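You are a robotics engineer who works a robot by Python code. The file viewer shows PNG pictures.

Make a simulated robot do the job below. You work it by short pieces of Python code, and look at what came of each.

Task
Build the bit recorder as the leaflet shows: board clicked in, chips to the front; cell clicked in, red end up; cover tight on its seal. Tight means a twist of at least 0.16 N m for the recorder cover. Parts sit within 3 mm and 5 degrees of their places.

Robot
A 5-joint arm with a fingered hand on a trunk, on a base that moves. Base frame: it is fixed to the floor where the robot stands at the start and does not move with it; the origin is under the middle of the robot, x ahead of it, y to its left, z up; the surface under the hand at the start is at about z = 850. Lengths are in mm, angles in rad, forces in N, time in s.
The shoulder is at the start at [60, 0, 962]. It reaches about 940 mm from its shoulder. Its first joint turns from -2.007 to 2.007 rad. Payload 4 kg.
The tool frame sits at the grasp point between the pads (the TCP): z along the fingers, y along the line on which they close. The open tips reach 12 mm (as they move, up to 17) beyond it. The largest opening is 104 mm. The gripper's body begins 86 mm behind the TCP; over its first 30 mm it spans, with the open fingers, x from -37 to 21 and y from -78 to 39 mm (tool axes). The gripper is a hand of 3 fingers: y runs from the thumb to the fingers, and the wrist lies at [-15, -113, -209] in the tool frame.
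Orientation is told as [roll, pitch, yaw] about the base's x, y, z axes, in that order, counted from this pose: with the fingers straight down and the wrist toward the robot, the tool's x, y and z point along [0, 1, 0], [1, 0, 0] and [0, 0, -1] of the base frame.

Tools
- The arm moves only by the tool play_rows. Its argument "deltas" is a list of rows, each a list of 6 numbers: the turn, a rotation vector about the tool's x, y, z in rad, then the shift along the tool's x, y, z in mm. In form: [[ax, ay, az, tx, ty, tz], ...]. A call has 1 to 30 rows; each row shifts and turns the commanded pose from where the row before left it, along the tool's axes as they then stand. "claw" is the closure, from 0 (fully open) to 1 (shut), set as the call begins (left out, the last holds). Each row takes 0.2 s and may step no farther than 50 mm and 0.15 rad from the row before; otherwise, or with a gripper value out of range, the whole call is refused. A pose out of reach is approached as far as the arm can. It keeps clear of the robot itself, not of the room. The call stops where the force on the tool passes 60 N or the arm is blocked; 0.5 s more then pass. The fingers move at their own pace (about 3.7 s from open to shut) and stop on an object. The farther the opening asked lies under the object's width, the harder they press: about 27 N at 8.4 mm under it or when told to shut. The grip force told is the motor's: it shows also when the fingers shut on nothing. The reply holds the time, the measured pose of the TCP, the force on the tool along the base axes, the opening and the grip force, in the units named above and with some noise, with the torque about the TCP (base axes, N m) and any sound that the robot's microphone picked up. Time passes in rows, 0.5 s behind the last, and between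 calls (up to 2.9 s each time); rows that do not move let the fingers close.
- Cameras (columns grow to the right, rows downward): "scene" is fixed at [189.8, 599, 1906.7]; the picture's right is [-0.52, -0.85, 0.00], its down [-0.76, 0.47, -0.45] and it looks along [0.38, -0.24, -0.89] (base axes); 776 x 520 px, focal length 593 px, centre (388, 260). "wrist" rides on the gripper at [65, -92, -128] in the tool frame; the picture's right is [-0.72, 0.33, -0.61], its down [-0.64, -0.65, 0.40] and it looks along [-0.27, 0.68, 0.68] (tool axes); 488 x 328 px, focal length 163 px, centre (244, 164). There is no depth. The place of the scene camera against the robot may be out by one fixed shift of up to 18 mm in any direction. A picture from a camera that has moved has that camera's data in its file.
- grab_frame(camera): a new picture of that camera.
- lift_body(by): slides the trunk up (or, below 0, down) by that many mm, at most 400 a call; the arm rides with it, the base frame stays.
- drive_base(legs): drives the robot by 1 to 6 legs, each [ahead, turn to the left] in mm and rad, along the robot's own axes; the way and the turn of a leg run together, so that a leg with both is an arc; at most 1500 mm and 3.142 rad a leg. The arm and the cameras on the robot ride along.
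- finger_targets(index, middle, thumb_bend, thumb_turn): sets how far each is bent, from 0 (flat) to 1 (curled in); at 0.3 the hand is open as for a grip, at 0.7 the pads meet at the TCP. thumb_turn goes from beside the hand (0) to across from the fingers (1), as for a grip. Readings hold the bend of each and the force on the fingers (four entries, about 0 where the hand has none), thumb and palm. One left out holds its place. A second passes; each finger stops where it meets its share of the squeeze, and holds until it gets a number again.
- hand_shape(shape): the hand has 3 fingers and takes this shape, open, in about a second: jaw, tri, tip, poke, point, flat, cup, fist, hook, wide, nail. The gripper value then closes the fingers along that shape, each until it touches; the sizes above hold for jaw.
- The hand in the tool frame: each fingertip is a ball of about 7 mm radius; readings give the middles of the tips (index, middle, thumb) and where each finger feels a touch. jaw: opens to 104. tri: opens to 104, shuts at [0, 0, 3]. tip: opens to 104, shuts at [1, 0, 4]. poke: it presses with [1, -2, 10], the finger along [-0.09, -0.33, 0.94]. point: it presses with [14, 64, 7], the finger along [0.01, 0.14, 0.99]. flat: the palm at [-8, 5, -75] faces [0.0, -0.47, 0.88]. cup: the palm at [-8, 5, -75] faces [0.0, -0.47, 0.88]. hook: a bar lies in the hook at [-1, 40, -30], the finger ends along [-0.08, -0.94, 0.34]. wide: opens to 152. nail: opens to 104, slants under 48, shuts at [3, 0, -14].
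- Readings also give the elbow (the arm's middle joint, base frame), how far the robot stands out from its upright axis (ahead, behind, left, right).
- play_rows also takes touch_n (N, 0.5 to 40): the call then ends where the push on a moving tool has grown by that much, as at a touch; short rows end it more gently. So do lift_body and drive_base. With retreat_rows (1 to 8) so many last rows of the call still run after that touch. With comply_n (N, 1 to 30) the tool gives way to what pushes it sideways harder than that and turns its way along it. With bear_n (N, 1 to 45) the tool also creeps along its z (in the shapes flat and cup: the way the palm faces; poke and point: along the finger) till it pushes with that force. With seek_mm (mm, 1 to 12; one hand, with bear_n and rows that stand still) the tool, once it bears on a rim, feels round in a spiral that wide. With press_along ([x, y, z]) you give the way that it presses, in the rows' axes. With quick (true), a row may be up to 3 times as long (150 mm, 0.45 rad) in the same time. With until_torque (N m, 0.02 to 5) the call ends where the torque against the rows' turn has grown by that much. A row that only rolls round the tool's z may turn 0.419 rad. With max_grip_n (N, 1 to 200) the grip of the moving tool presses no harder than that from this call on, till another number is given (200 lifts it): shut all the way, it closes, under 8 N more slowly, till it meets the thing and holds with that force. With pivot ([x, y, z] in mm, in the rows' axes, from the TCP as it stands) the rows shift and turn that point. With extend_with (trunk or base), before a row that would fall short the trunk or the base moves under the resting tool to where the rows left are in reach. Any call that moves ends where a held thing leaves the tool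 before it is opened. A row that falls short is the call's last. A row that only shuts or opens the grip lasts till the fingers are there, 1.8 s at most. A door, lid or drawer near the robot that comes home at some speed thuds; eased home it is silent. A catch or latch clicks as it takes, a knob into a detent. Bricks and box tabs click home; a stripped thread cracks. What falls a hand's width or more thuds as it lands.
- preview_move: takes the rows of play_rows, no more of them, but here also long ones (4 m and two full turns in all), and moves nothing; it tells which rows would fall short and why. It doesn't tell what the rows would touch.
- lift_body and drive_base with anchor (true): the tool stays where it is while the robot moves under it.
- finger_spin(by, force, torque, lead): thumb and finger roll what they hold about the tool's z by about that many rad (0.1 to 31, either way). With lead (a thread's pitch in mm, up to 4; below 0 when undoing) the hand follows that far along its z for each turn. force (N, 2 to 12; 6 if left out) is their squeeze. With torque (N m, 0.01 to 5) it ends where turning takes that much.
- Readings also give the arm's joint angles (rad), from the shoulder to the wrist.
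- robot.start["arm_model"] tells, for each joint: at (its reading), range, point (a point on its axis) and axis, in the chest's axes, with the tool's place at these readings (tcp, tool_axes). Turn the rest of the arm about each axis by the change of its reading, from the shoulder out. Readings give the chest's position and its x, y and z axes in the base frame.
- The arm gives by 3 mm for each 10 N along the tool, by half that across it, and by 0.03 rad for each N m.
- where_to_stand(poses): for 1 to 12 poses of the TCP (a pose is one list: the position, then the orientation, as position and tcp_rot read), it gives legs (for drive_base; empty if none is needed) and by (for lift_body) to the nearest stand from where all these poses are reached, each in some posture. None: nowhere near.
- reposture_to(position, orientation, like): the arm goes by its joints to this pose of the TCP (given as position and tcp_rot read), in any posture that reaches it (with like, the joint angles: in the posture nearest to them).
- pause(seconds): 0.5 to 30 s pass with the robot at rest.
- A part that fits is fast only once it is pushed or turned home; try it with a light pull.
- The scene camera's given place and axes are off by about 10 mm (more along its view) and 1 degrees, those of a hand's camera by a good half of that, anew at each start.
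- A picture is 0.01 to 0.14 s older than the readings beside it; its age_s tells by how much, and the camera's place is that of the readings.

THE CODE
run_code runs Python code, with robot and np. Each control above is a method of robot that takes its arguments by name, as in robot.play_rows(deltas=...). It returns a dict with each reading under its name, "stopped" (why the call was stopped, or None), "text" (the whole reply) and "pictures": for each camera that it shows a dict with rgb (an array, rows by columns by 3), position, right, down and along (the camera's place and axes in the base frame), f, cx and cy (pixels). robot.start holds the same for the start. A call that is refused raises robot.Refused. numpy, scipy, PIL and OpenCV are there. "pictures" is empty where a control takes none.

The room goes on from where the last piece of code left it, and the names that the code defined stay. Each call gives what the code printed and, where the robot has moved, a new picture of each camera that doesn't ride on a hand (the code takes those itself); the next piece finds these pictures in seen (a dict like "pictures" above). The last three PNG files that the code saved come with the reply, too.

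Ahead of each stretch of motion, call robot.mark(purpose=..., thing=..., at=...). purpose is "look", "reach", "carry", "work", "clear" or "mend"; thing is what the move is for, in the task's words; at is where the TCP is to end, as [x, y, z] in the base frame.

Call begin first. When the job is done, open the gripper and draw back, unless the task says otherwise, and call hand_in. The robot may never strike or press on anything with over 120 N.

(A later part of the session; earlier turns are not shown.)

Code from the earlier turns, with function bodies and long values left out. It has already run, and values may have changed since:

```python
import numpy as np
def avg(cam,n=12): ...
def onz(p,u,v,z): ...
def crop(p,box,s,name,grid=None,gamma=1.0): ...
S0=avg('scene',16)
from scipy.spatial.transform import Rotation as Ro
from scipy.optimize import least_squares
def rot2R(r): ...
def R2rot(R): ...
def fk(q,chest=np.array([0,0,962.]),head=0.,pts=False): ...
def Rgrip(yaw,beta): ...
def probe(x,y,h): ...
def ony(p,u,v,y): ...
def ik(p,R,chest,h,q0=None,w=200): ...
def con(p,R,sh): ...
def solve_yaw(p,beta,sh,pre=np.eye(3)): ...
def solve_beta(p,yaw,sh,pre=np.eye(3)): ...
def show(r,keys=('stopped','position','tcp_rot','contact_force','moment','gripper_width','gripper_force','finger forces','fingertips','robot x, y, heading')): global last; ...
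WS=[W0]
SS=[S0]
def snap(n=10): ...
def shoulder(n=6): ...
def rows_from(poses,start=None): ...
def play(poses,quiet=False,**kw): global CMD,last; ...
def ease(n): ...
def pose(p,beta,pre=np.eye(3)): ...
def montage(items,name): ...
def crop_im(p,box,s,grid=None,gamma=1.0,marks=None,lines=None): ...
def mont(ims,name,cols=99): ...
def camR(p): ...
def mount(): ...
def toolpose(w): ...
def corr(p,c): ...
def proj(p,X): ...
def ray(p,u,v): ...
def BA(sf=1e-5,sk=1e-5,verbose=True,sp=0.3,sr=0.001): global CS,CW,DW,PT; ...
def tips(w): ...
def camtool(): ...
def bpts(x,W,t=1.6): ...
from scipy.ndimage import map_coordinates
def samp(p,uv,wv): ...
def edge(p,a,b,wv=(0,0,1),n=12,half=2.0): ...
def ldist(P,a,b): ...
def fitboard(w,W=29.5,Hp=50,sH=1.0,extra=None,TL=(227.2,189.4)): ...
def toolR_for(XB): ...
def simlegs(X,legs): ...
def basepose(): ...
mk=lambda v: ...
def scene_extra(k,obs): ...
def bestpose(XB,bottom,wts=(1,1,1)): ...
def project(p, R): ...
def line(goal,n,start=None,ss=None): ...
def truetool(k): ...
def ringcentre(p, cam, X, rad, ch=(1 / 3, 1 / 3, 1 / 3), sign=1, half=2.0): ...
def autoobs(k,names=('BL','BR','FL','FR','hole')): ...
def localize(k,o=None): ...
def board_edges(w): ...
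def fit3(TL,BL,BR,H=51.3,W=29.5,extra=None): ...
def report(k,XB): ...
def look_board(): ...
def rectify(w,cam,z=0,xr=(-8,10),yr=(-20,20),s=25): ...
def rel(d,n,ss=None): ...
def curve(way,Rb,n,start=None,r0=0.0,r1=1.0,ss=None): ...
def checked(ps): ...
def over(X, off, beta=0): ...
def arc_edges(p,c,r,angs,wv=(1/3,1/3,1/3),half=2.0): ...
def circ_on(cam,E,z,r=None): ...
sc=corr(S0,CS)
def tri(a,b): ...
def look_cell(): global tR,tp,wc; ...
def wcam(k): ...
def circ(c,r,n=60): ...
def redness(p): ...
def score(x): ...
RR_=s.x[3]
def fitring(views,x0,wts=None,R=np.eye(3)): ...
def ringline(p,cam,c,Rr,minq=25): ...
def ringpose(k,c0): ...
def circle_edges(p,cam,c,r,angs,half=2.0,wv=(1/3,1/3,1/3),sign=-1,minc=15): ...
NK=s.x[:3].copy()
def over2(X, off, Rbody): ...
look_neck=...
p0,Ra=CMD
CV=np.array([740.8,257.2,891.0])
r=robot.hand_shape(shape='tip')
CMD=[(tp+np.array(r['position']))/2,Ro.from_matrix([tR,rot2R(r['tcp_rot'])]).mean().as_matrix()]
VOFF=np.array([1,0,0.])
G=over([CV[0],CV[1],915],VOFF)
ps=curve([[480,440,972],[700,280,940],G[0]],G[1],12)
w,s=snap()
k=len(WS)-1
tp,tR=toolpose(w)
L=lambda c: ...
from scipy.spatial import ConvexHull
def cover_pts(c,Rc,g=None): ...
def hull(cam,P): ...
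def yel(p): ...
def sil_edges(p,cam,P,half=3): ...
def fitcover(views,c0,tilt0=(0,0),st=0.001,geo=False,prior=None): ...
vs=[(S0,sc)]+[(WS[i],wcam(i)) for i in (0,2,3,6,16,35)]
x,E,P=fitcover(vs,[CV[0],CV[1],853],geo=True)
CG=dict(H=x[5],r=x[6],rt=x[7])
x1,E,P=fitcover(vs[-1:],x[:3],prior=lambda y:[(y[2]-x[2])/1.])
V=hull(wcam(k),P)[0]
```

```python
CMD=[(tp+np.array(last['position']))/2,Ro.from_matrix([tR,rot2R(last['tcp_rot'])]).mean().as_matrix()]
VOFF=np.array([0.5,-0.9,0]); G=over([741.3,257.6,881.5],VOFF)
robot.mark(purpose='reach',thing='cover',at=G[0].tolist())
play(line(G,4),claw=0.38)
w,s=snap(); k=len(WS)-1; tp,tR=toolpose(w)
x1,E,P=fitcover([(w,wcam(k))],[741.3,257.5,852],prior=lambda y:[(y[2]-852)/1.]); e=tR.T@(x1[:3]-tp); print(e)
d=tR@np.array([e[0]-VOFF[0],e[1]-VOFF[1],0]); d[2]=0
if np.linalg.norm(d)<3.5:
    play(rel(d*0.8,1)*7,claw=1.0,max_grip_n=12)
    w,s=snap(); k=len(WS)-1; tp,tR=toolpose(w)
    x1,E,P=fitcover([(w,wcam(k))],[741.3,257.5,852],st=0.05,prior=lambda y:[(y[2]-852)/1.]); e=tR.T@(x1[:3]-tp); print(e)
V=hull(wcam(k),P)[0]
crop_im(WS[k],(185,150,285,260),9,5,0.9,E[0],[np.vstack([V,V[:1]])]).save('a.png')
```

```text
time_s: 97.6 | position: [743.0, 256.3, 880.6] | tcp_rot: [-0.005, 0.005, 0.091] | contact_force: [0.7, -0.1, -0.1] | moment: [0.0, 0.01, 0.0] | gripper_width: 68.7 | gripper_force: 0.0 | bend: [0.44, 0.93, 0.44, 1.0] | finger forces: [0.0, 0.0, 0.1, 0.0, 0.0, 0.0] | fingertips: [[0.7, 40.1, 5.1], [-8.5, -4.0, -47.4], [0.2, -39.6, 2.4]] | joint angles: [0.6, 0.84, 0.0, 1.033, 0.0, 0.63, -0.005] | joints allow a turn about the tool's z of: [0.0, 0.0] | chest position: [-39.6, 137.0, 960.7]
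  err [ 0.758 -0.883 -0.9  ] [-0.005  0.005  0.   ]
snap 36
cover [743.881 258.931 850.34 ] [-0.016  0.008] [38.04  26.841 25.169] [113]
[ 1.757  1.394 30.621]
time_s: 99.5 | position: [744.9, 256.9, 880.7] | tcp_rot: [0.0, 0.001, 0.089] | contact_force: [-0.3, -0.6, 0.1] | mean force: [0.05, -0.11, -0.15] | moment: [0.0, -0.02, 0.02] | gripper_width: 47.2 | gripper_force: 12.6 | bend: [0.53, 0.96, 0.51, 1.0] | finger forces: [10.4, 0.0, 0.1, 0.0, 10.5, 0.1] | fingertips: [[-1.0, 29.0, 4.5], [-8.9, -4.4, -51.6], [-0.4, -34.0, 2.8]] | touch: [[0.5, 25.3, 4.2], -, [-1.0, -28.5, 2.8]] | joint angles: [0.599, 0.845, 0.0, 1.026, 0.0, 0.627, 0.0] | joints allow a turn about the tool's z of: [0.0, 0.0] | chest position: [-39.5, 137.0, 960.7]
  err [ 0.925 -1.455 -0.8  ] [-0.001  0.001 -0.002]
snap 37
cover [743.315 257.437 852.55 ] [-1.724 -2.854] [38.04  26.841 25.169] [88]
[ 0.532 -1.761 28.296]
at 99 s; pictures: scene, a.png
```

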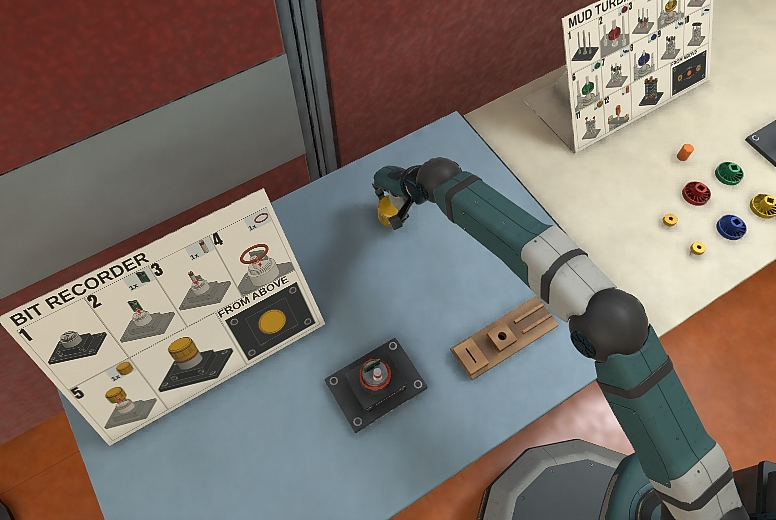

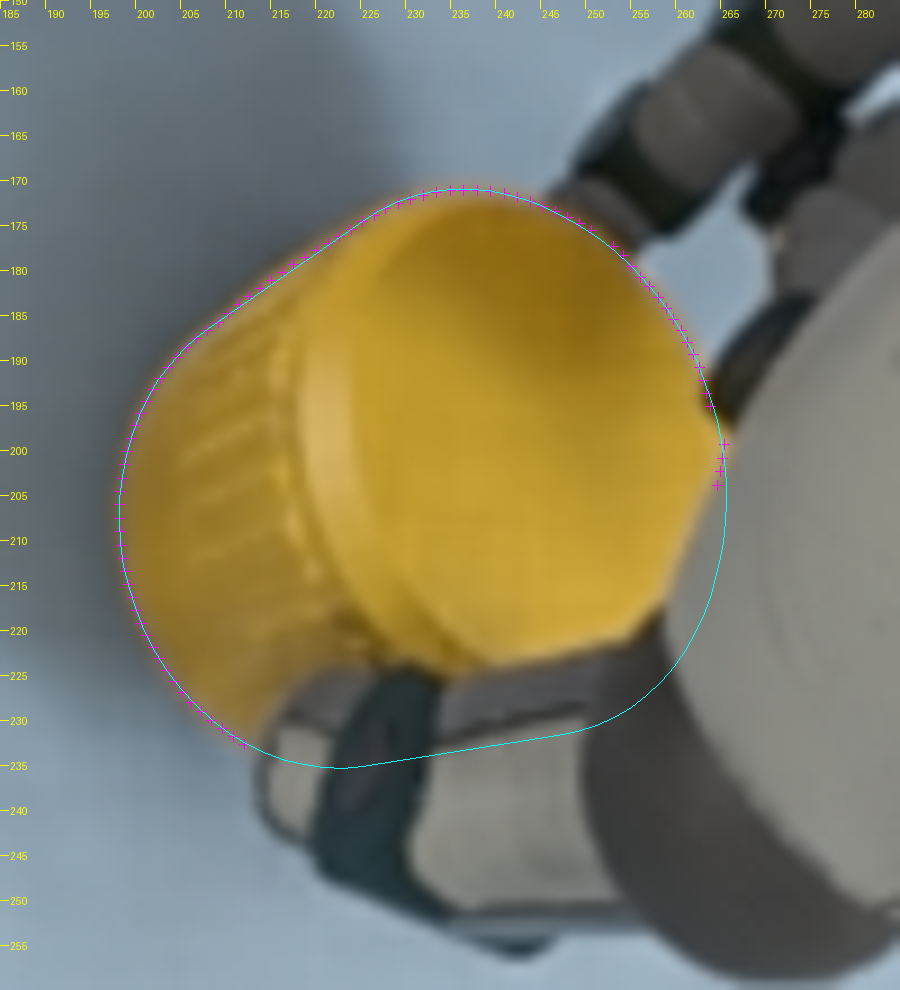

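```python
CMD=[(tp+np.array(last['position']))/2,Ro.from_matrix([tR,rot2R(last['tcp_rot'])]).mean().as_matrix()]
VB=np.array([0.5,-1.8,28.5]); G=over([NK[0],NK[1],957],VB); p0,Ra=CMD
ps=curve([p0+[0,0,14],[700,285,945],[520,415,993],[465,456,994],G[0]],G[1],16)
if checked(ps):
    robot.mark(purpose='carry',thing='cover',at=[G[0][0],G[0][1],950])
    play(ps)
def look_cover(names=('BL','FL','FR'),st=0.06,tilt0=(0,0),c0=None):
    global x1,E,P
    look_neck(names)
    x1,E,P=fitcover([(WS[k],wcam(k)),(SS[k],sc)],tp+tR@VB if c0 is None else c0,tilt0,st=st); print('bottom-NK',x1[:3]-NK,'in tool',tR.T@(x1[:3]-tp))
    V=hull(wcam(k),P)[0]; crop_im(WS[k],(140,140,290,310),7,10,0.9,E[0],[np.vstack([V,V[:1]])]).save('a.png')
    V=hull(sc,P)[0]; crop_im(SS[k],(345,340,405,400),14,5,0.8,E[1],[np.vstack([V,V[:1]])]).save('c.png')
look_cover()
```

```text
preview True 0.045 38.9
time_s: 103.2 | position: [454.4, 465.8, 986.9] | tcp_rot: [0.002, 0.001, 0.547] | contact_force: [0.6, 0.2, -1.5] | moment: [0.01, 0.02, -0.02] | gripper_width: 46.5 | gripper_force: 12.6 | bend: [0.53, 1.0, 0.51, 1.0] | finger forces: [11.1, 0.1, 0.0, 0.0, 11.1, 0.0] | fingertips: [[0.4, 28.6, 3.4], [-9.2, -2.0, -59.4], [-0.4, -34.0, 2.8]] | touch: [[0.9, 23.4, 4.0], -, [-0.5, -28.6, 2.9]] | joint angles: [0.143, 0.113, 0.0, 1.84, 0.0, 0.541, 0.0] | joints allow a turn about the tool's z of: [0.0, 0.0] | chest position: [-39.6, 137.0, 960.7]
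  err [-0.316  0.071  1.4  ] [0.001 0.002 0.   ]
snap 38
BL [195.09  174.703] 45; FL [139.488 192.473] 65; FR [177.582 285.223] 116; 
true [453.938 464.84  987.437] [-0.002  0.002  0.545] cmd [454.716 465.729 985.5  ]
cover [451.871 464.362 958.93 ] [-0.274 -2.338] [38.04  26.841 25.169] [84, 19]
bottom-NK [-1.047 -0.858 47.113] in tool [ 0.711 -1.971 28.509]
at 103 s; pictures: scene, a.png, c.png
```

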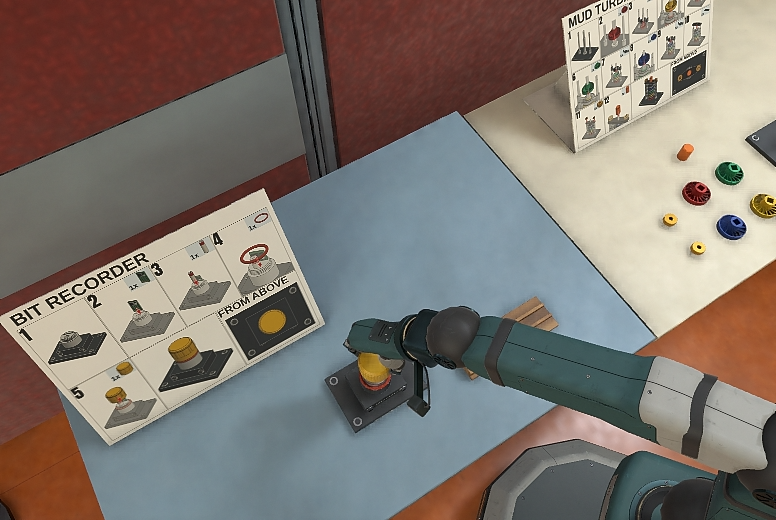

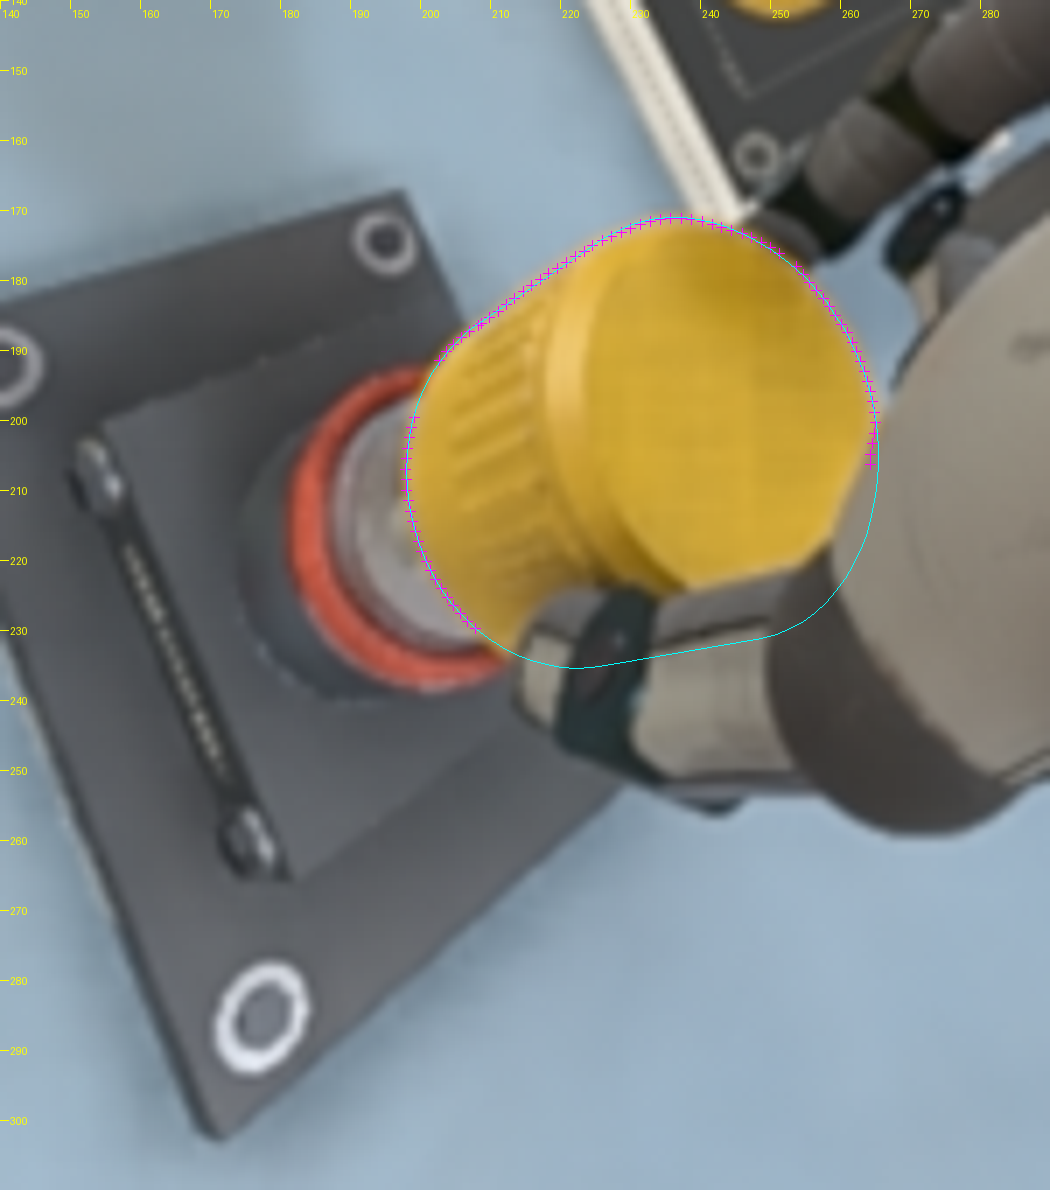

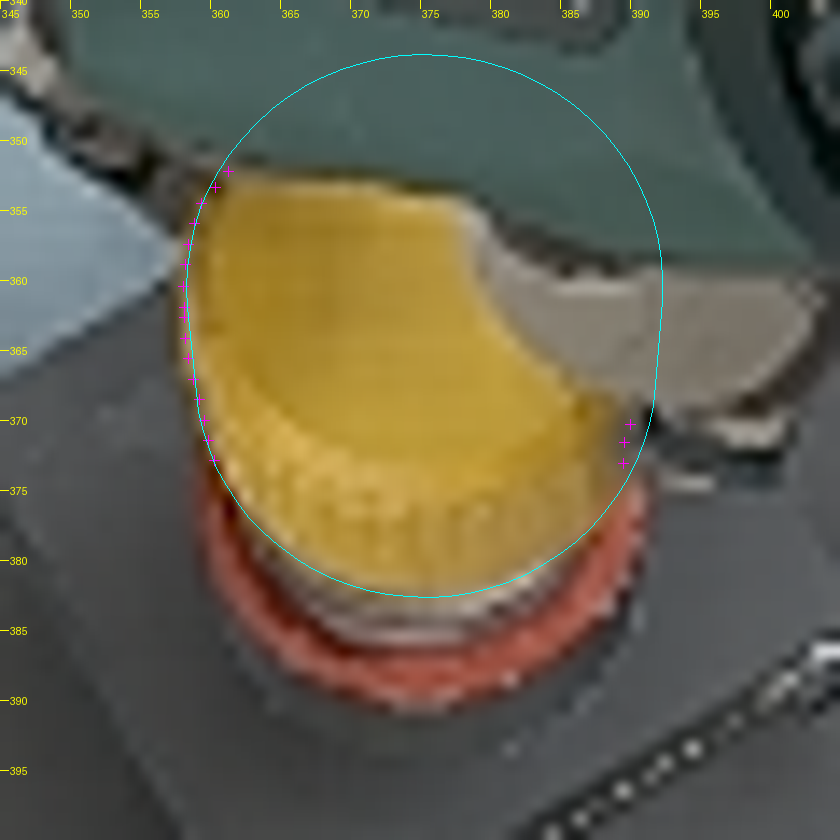

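```python
VB=tR.T@(x1[:3]-tp); Rlev=Ro.from_rotvec([-.6*x1[3],-.6*x1[4],0]).as_matrix()@tR
CMD=[tp.copy(),tR.copy()]
G1=over2([NK[0],NK[1],951],VB,Rlev); G=over2([NK[0],NK[1],928.5],VB,Rlev)
ps=line(G1,2,ss=[.4,1])+line(G,5,start=G1,ss=[.22,.44,.66,.86,1])
play(ps,touch_n=3)
look_cover()
```

```text
time_s: 104.9 | position: [456.0, 466.1, 956.2] | tcp_rot: [0.013, 0.016, 0.529] | contact_force: [-0.1, 0.3, -0.9] | moment: [-0.03, 0.01, -0.01] | gripper_width: 46.5 | gripper_force: 11.5 | bend: [0.53, 1.0, 0.51, 1.0] | finger forces: [11.1, 0.0, 0.0, 0.0, 11.0, 0.1] | fingertips: [[0.4, 28.6, 3.4], [-9.2, -2.0, -59.4], [-0.4, -34.0, 2.8]] | touch: [[1.2, 23.7, 3.5], -, [-1.1, -29.2, 2.4]] | joint angles: [0.141, 0.157, 0.0, 1.876, 0.0, 0.478, 0.021] | joints allow a turn about the tool's z of: [0.0, 0.0] | chest position: [-39.5, 137.1, 960.7]
  err [ 0.311  0.539 -0.749] [ 0.002 -0.005  0.003]
snap 39
BL [204.138 168.232] 38; FL [145.066 187.635] 69; FR [190.024 289.694] 125; 
true [455.056 466.729 955.573] [0.012 0.016 0.529] cmd [455.689 465.561 956.949]
cover [449.836 466.453 928.455] [-0.215  4.104] [38.04  26.841 25.169] [62, 41]
bottom-NK [-3.082  1.234 16.638] in tool [ 2.068 -4.221 27.214]
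at 105 s; pictures: scene, a.png, c.png
```

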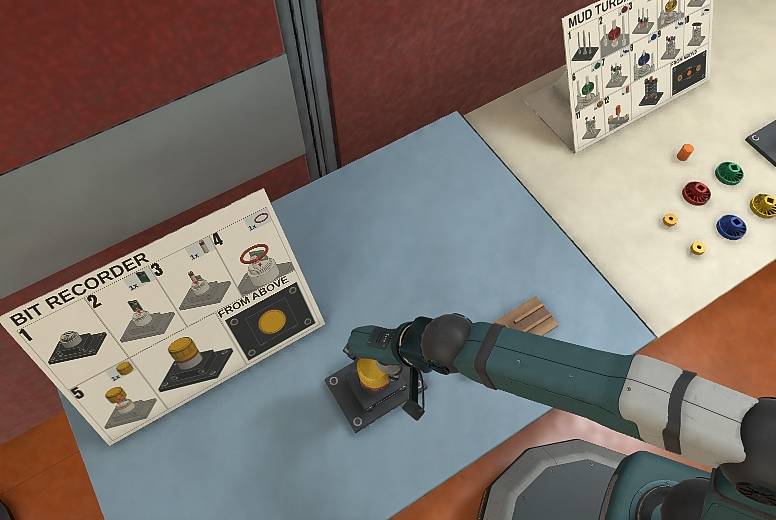

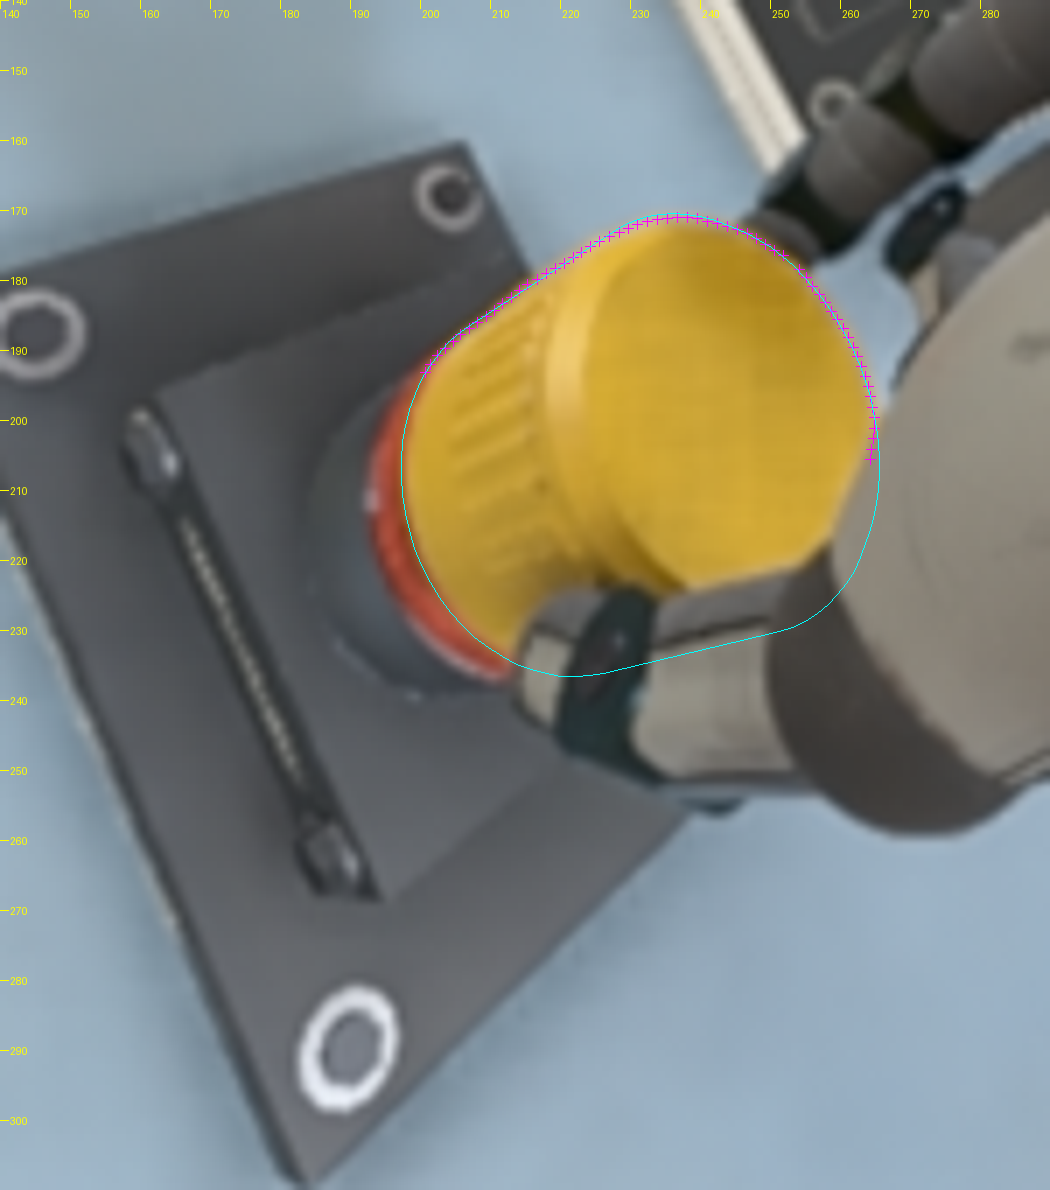

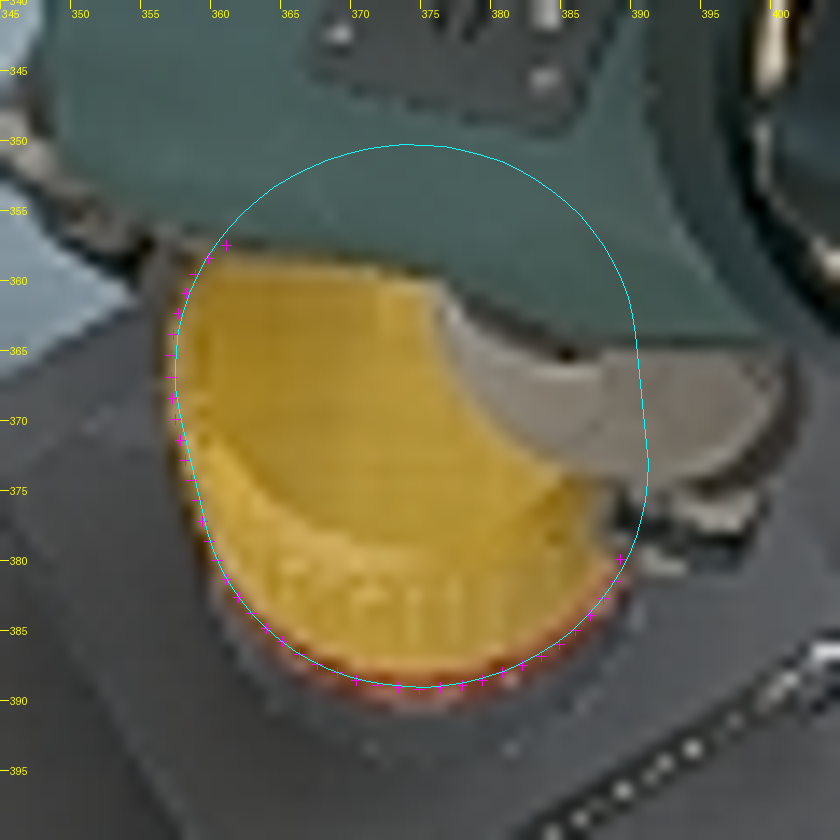

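```python
def sil_edges(p,cam,P,half=3):
    V,_=hull(cam,P); V=np.vstack([V,V[:1]]); Ls=np.r_[0,np.cumsum(np.linalg.norm(np.diff(V,axis=0),axis=1))]; out=[]; ts=np.linspace(-half,half,41)
    g=p['rgb']@np.array([0,1,-1.])
    at=lambda l:np.array([np.interp(l%Ls[-1],Ls,V[:,0]),np.interp(l%Ls[-1],Ls,V[:,1])])
    for l in np.arange(0,Ls[-1],1.5):
        q=at(l); d=at(l+1)-at(l-1); d/=np.linalg.norm(d); n=np.array([d[1],-d[0]]); uv=q+ts[:,None]*n
        ch=map_coordinates(g,[uv[:,1]-.5,uv[:,0]-.5],order=1)
        if ch[0]<55 or ch[-1]>28: continue
        a=np.clip((ch-ch[-1])/(ch[:4].mean()-ch[-1]),0,1); i=np.argmax(a<.5); t=np.interp(.5,[a[i],a[i-1]],[ts[i],ts[i-1]]); e=q+t*n
        if p['cx']<300 and e[0]>262 and e[1]>199: continue
        if p['cx']>300 and (e[0]>388 or e[1]<356): continue
        out.append(e)
    return np.array(out)
x,_,_=fitcover([(S0,sc)]+[(WS[i],wcam(i)) for i in (0,2,3,6,16,35)],[CV[0],CV[1],853],geo=True); CG=dict(H=x[5],r=x[6],rt=x[7])
for kk in (38,39):
    tp,tR=truetool(kk)
    x1,E,P=fitcover([(WS[kk],wcam(kk)),(SS[kk],sc)],tp+tR@VB,st=0.06); print('bottom-NK',x1[:3]-NK,'in tool',tR.T@(x1[:3]-tp))
V=hull(sc,P)[0]; crop_im(SS[k],(345,340,405,400),14,5,0.8,E[1],[np.vstack([V,V[:1]])]).save('c.png')
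```

```text
cover [740.756 257.445 852.831] [ 0.015 -0.013] [37.873 26.564 24.901] [0, 62, 80, 106, 58, 51, 119]
cover [451.015 464.278 959.75 ] [-0.612 -1.064] [37.873 26.564 24.901] [87, 34]
bottom-NK [-1.903 -0.941 47.933] in tool [ 1.083 -2.747 27.69 ]
cover [450.583 466.499 928.389] [-0.312  2.163] [37.873 26.564 24.901] [87, 37]
bottom-NK [-2.335  1.28  16.572] in tool [ 1.73  -3.552 27.265]
at 105 s; pictures: c.png
```

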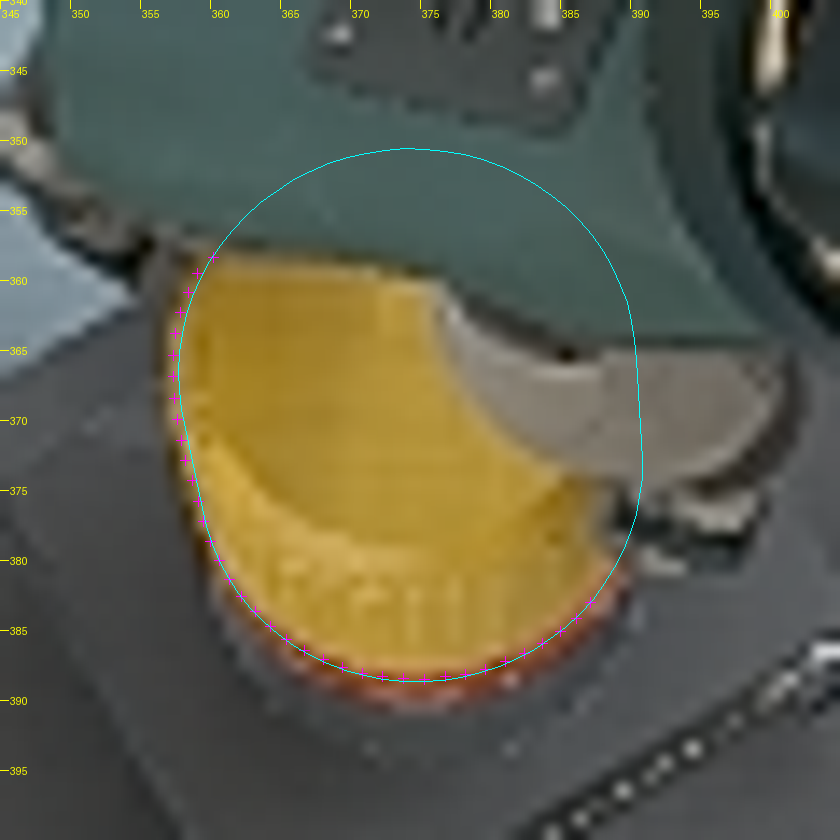

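```python
CG=dict(H=38.,r=27.,rt=25.2); VB=np.array([1.0,-2.5,28.0])
p0,Ra=CMD; d=np.array([1.2,-1.0,0])
ps=[project(p0+d+[0,0,-z],Ra) for z in (0.7,1.5,2.3,3.1,3.9,4.7,5.5,6.3,7.1,7.9,8.7,9.5,10.3,11.1,12,13)]
robot.mark(purpose='carry',thing='cover',at=[456,466,949])
play(ps,touch_n=2.5)
look_cover(); print(tp+tR@VB-NK)
```

```text
time_s: 106.3 | position: [457.0, 467.2, 953.2] | tcp_rot: [0.012, 0.008, 0.528] | contact_force: [-1.4, -1.2, -1.1] | moment: [0.06, -0.14, 0.04] | gripper_width: 46.3 | gripper_force: 11.5 | bend: [0.54, 1.0, 0.52, 1.0] | finger forces: [10.7, 0.1, 0.0, 0.1, 11.9, 0.0] | fingertips: [[0.4, 26.9, 3.7], [-9.2, -2.0, -59.4], [0.8, -35.3, 2.3]] | touch: [[0.4, 23.3, 3.7], -, [0.4, -29.4, 2.1]] | joint angles: [0.143, 0.159, 0.0, 1.883, 0.0, 0.466, 0.017] | joints allow a turn about the tool's z of: [0.0, 0.0] | chest position: [-39.7, 137.0, 960.7] | stopped in row 4: the force on the tool changed by as much as was asked; the commanded pose now lies on the row's line, as far along as the tool got
  err [0.111 2.639 9.251] [ 0.006 -0.011  0.003]
snap 40
BL [203.92  167.582] 40; FL [144.077 186.887] 71; FR [189.741 290.493] 125; 
true [455.919 466.222 953.156] [0.009 0.012 0.53 ] cmd [457.  467.2 953.2]
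cover [451.79  465.765 924.794] [-0.017  0.176] [38.  27.  25.2] [88, 37]
bottom-NK [-1.128  0.546 12.977] in tool [ 1.427 -3.46  28.419]
[-0.078  0.662 13.381]
at 106 s; pictures: scene, a.png, c.png
```

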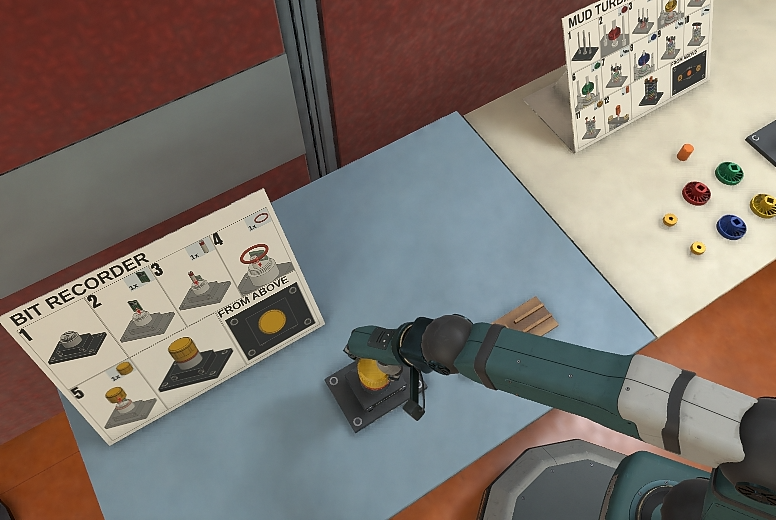

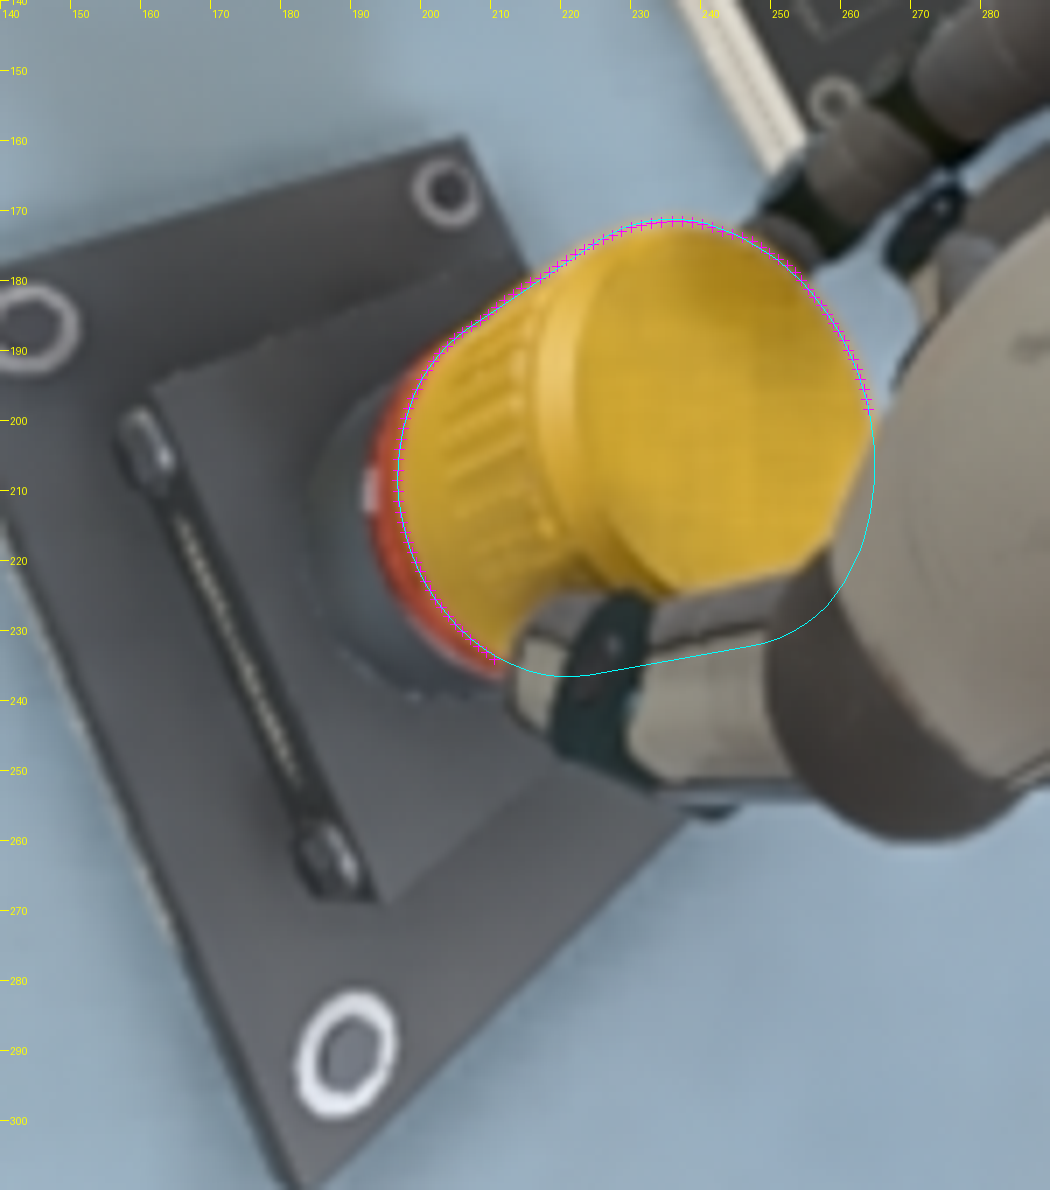

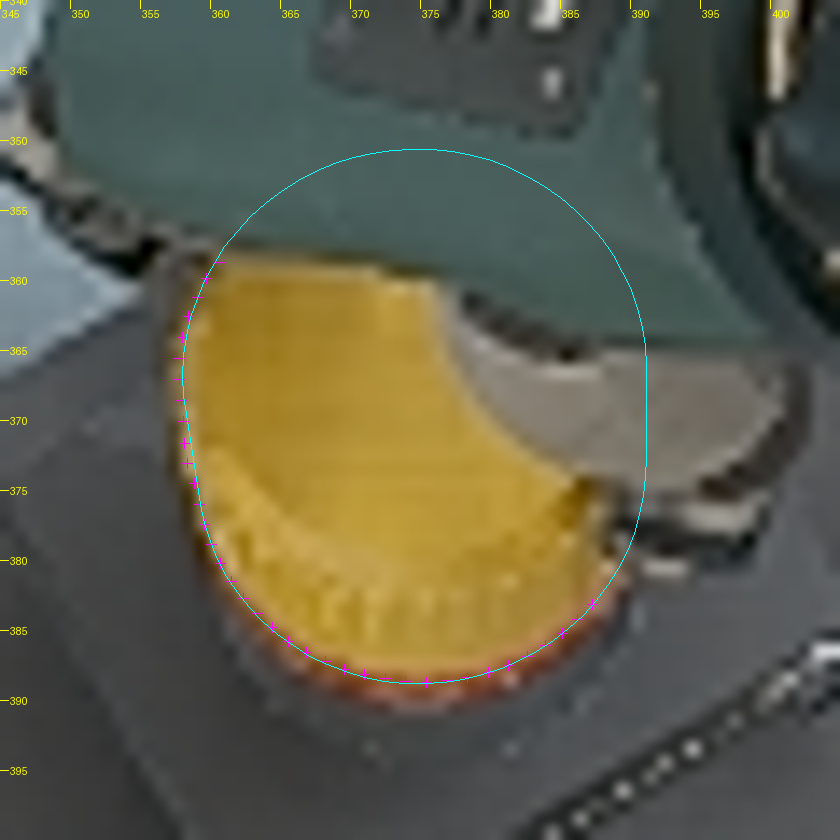

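```python
CMD=[tp.copy(),tR.copy()]
G=over([NK[0],NK[1],tp[2]-0.8],[0.8,-2.3,0])
ps=line(G,2,ss=[.5,1]); ps+=[project(G[0]+[0,0,-z],G[1]) for z in (0.7,1.4,2.1,2.8,3.5,4.2,4.9,5.6,6.3,7)]
robot.mark(purpose='work',thing='cover',at=ps[-1][0].tolist())
play(ps,touch_n=4)
look_cover(); print(tp+tR@VB-NK)
```

```text
time_s: 108.2 | position: [456.7, 466.8, 952.9] | tcp_rot: [0.005, 0.004, 0.539] | contact_force: [-0.4, 0.0, 0.4] | moment: [0.01, -0.06, -0.02] | gripper_width: 46.7 | gripper_force: 12.0 | bend: [0.54, 1.0, 0.52, 1.0] | finger forces: [11.1, 0.0, 0.0, 0.1, 12.0, 0.0] | fingertips: [[-0.4, 28.0, 3.8], [-9.2, -2.0, -59.4], [0.8, -35.3, 2.3]] | touch: [[1.3, 23.5, 3.5], -, [0.4, -30.8, 3.1]] | joint angles: [0.143, 0.155, 0.0, 1.89, 0.0, 0.456, 0.007] | joints allow a turn about the tool's z of: [0.0, 0.0] | chest position: [-39.8, 137.0, 960.7] | stopped in row 7: the force on the tool changed by as much as was asked; the commanded pose now lies on the row's line, as far along as the tool got
  err [1.401 1.069 7.544] [ 0.002  0.006 -0.007]
snap 41
BL [203.979 167.407] 39; FL [143.985 185.805] 66; FR [188.582 290.439] 120; 
true [455.594 465.874 952.918] [0.002 0.006 0.539] cmd [456.7 466.8 952.9]
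cover [451.775 465.774 924.722] [-0.05   0.569] [38.  27.  25.2] [87, 36]
bottom-NK [-1.144  0.555 12.905] in tool [ 1.806 -3.173 28.219]
[-0.151  0.209 13.118]
at 108 s; pictures: scene, a.png, c.png
```

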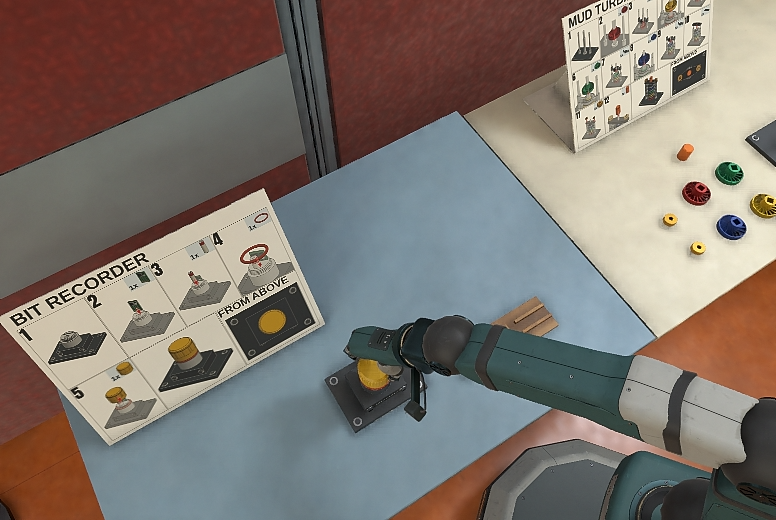

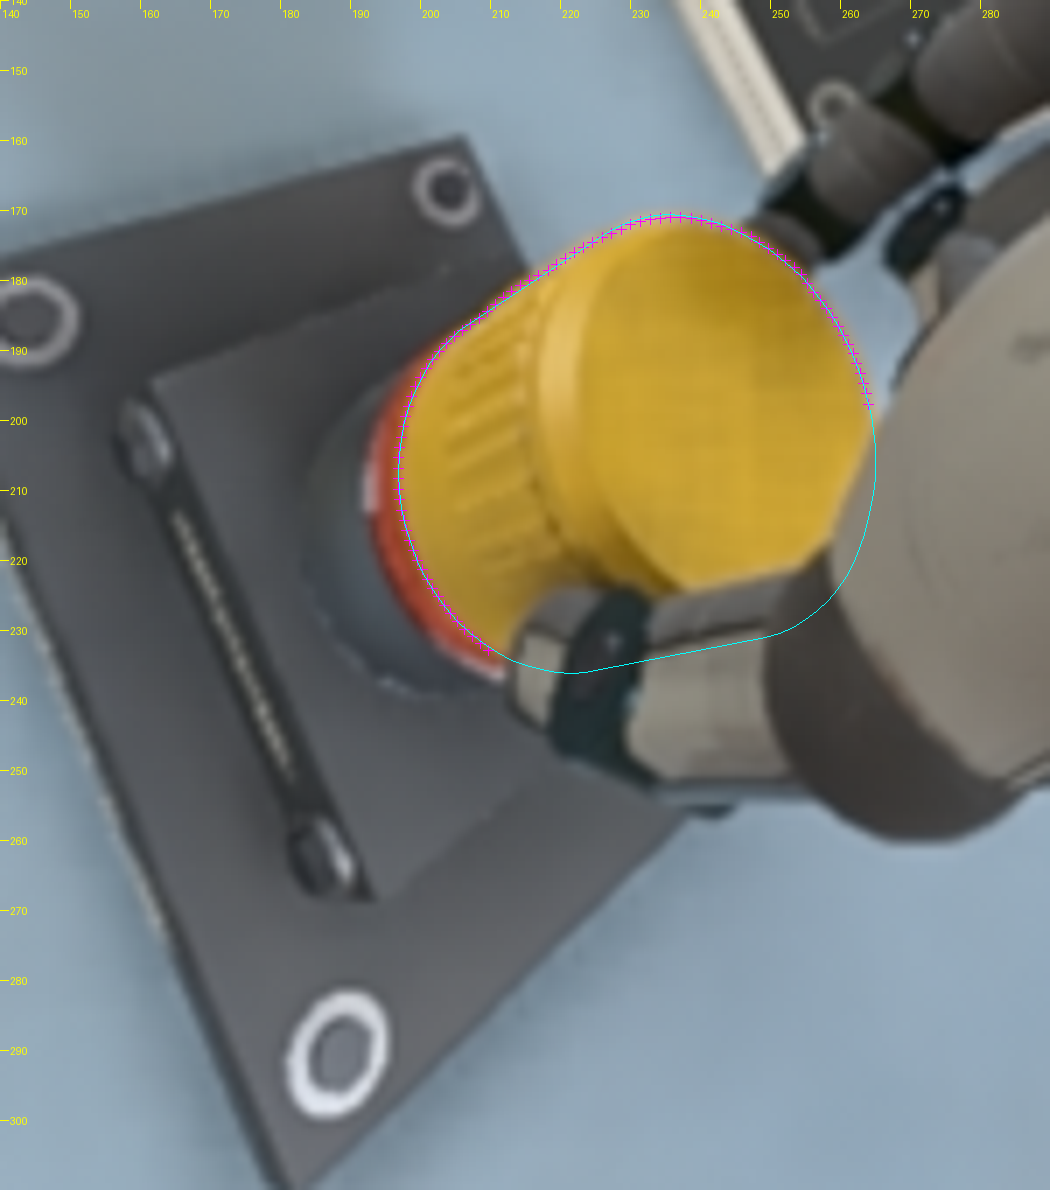

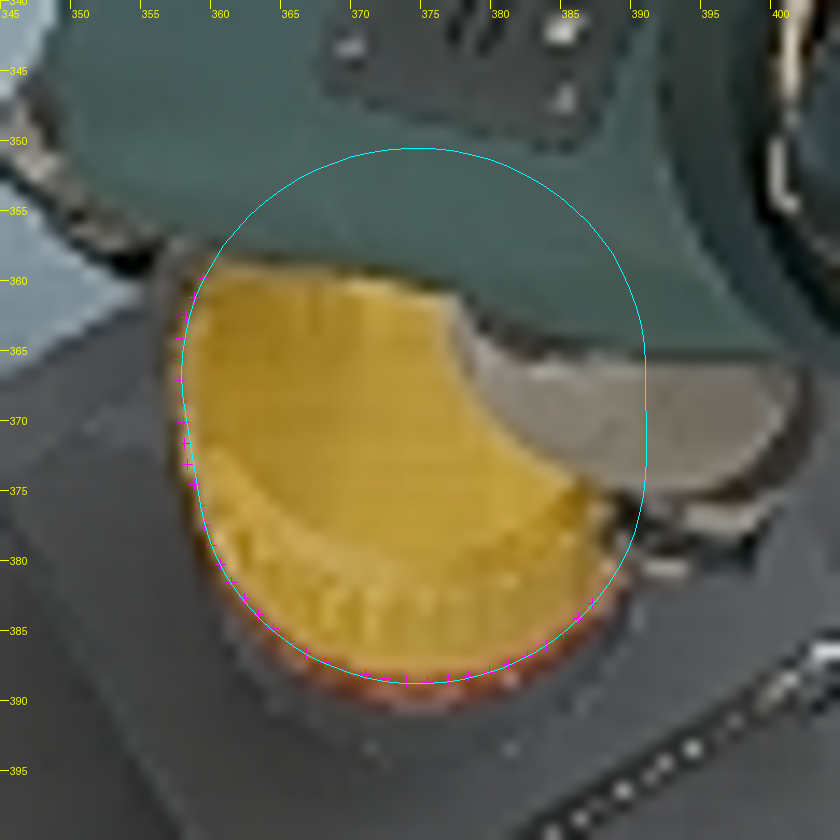

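```python
robot.mark(purpose='work',thing='cover',at=[455.6,465.9,946])
r=robot.finger_spin(by=3.14,force=8,torque=0.2,lead=3.0); show(r)
look_cover(c0=x1[:3]); print(tp+tR@VB-NK)
```

```text
time_s: 120.9
position: [457.2, 465.1, 950.4]
tcp_rot: [0.005, 0.006, 0.537]
contact_force: [-0.2, -0.4, 0.6]
moment: [0.03, 0.02, 0.01]
gripper_width: 63.3
gripper_force: 0.1
shape: tip
bend: [0.5, 0.96, 0.43, 1.0]
finger forces: [0.0, 0.0, 0.0, 0.1, 0.0, 0.0]
fingertips: [[7.7, 32.6, 5.0], [-9.4, -3.7, -50.4], [-7.4, -37.1, 3.1]]
joint angles: [0.145, 0.157, 0.0, 1.89, 0.0, 0.456, 0.005]
elbow: [85.3, 223.1, 1287.5]
trunk travel left (down, up): [-475.0, 515.0]
robot x, y, heading: [-38.9, 140.4, 0.686]
stands out: [646.0, 286.0, 326.0, 326.0]
chest position: [-39.6, 137.0, 960.7]
chest axes: [[0.7725, 0.635, 0.0], [-0.635, 0.7725, -0.0001], [0.0, 0.0001, 1.0]]
fingers rolled: 3.107
strokes: 6
snap 42
BL [203.895 166.466] 41; FL [143.526 184.828] 73; FR [188.38  289.912] 123; 
true [456.142 464.933 951.569] [0.003 0.008 0.539] cmd [456.7 466.8 952.9]
cover [451.656 465.612 923.398] [-0.259  0.952] [38.  27.  25.2] [99, 37]
bottom-NK [-1.262  0.393 11.581] in tool [ 2.805 -3.284 28.206]
[ 0.338 -0.754 11.776]
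at 121 s; pictures: scene, a.png, c.png
```

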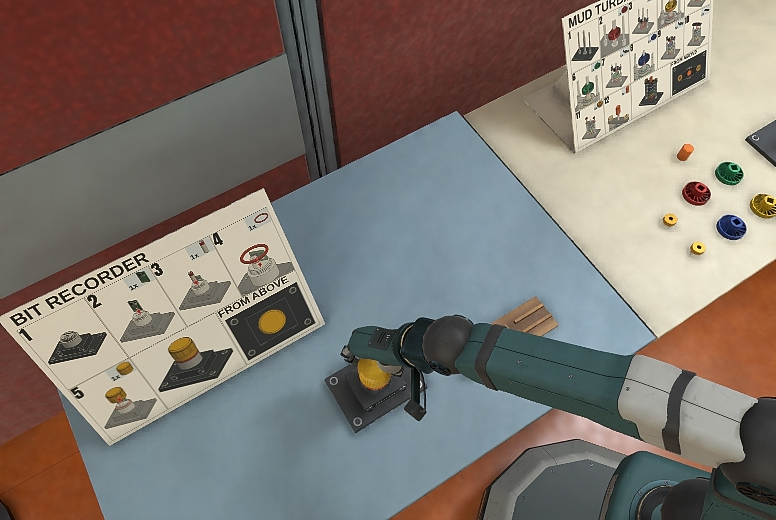

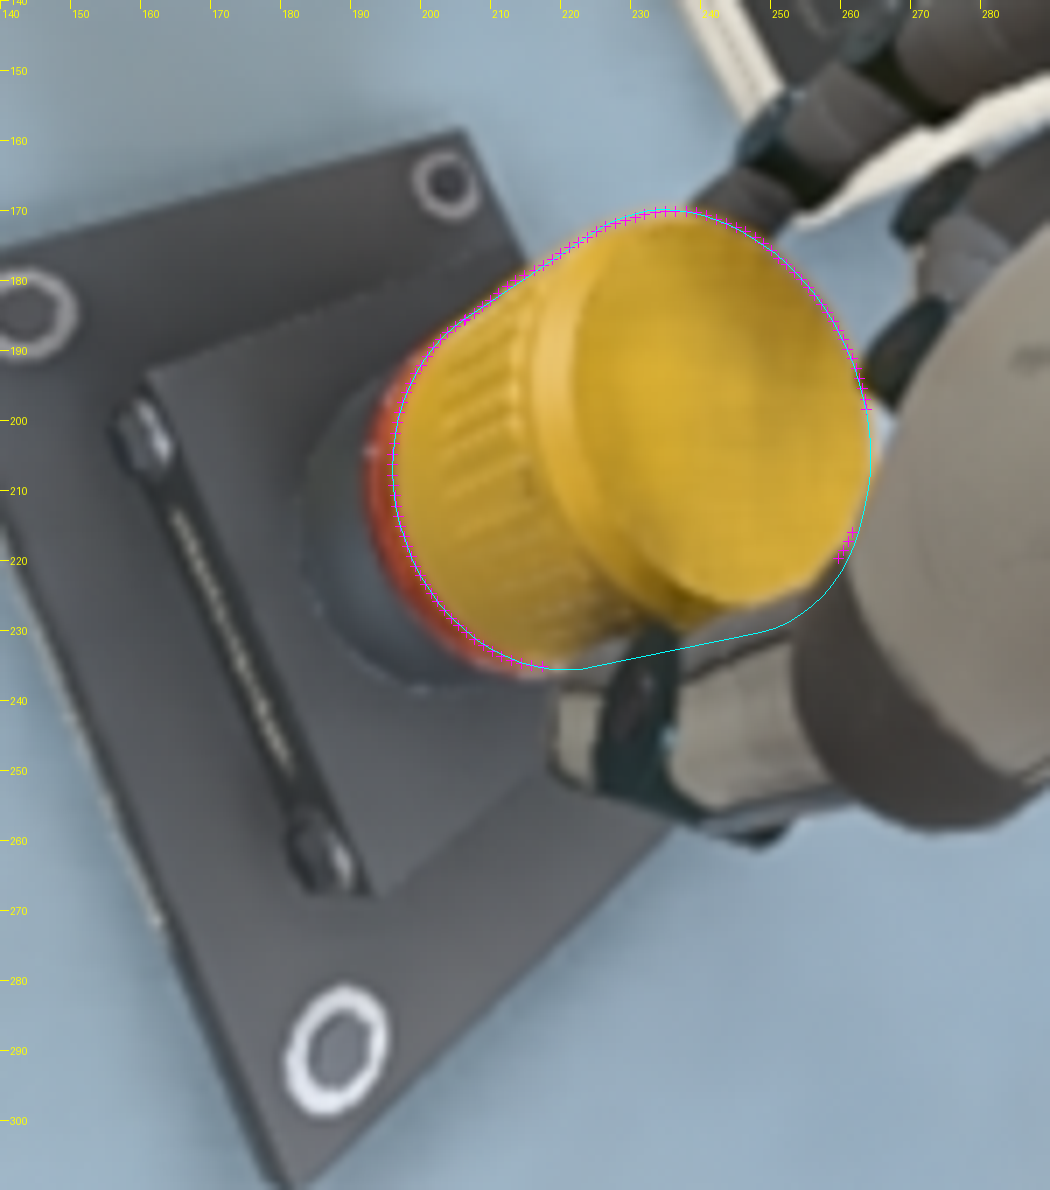

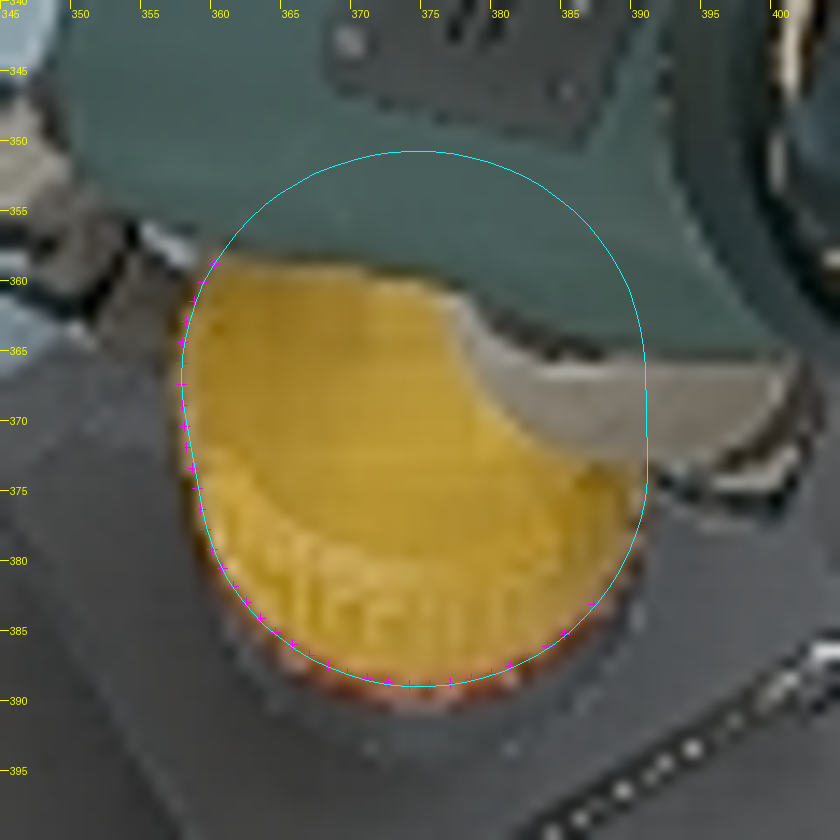

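```python
robot.mark(purpose='work',thing='cover',at=[456,465,945])
r=robot.finger_spin(by=15,force=10,torque=0.22,lead=2.7); show(r)
look_cover(c0=x1[:3]+[0,0,-3]); print(tp+tR@VB-NK)
```

```text
time_s: 163.1
position: [456.3, 465.8, 946.8]
tcp_rot: [0.005, 0.006, 0.538]
contact_force: [-0.1, -0.1, 0.4]
mean force: [0.89, 0.22, -0.07]
moment: [-0.03, 0.01, 0.0]
gripper_width: 56.4
gripper_force: 0.2
shape: tip
bend: [0.5, 0.95, 0.46, 1.0]
finger forces: [0.0, 0.0, 0.0, 0.0, 0.1, 0.0]
fingertips: [[-0.3, 32.0, 4.3], [-9.4, -3.7, -50.4], [-0.3, -39.1, 3.4]]
joint angles: [0.145, 0.164, 0.0, 1.899, 0.0, 0.442, 0.005]
elbow: [87.5, 225.7, 1289.8]
trunk travel left (down, up): [-475.0, 515.0]
robot x, y, heading: [-38.9, 140.4, 0.686]
stands out: [646.0, 286.0, 326.0, 326.0]
chest position: [-39.7, 137.0, 960.7]
chest axes: [[0.7727, 0.6348, 0.0], [-0.6348, 0.7727, -0.0001], [0.0, 0.0001, 1.0]]
fingers rolled: 11.153
strokes: 20
stopped: the twist at the wrist rose to the torque asked for
snap 43
BL [205.759 165.277] 35; FL [144.727 183.553] 67; FR [190.662 290.794] 126; 
true [455.846 465.248 946.221] [0.003 0.006 0.538] cmd [456.7 466.8 952.9]
cover [451.775 465.703 919.208] [ 0.232 -0.304] [38.  27.  25.2] [90, 37]
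bottom-NK [-1.143  0.484  7.39 ] in tool [ 2.406 -3.089 27.041]
[ 0.076 -0.422  6.424]
at 163 s; pictures: scene, a.png, c.png
```

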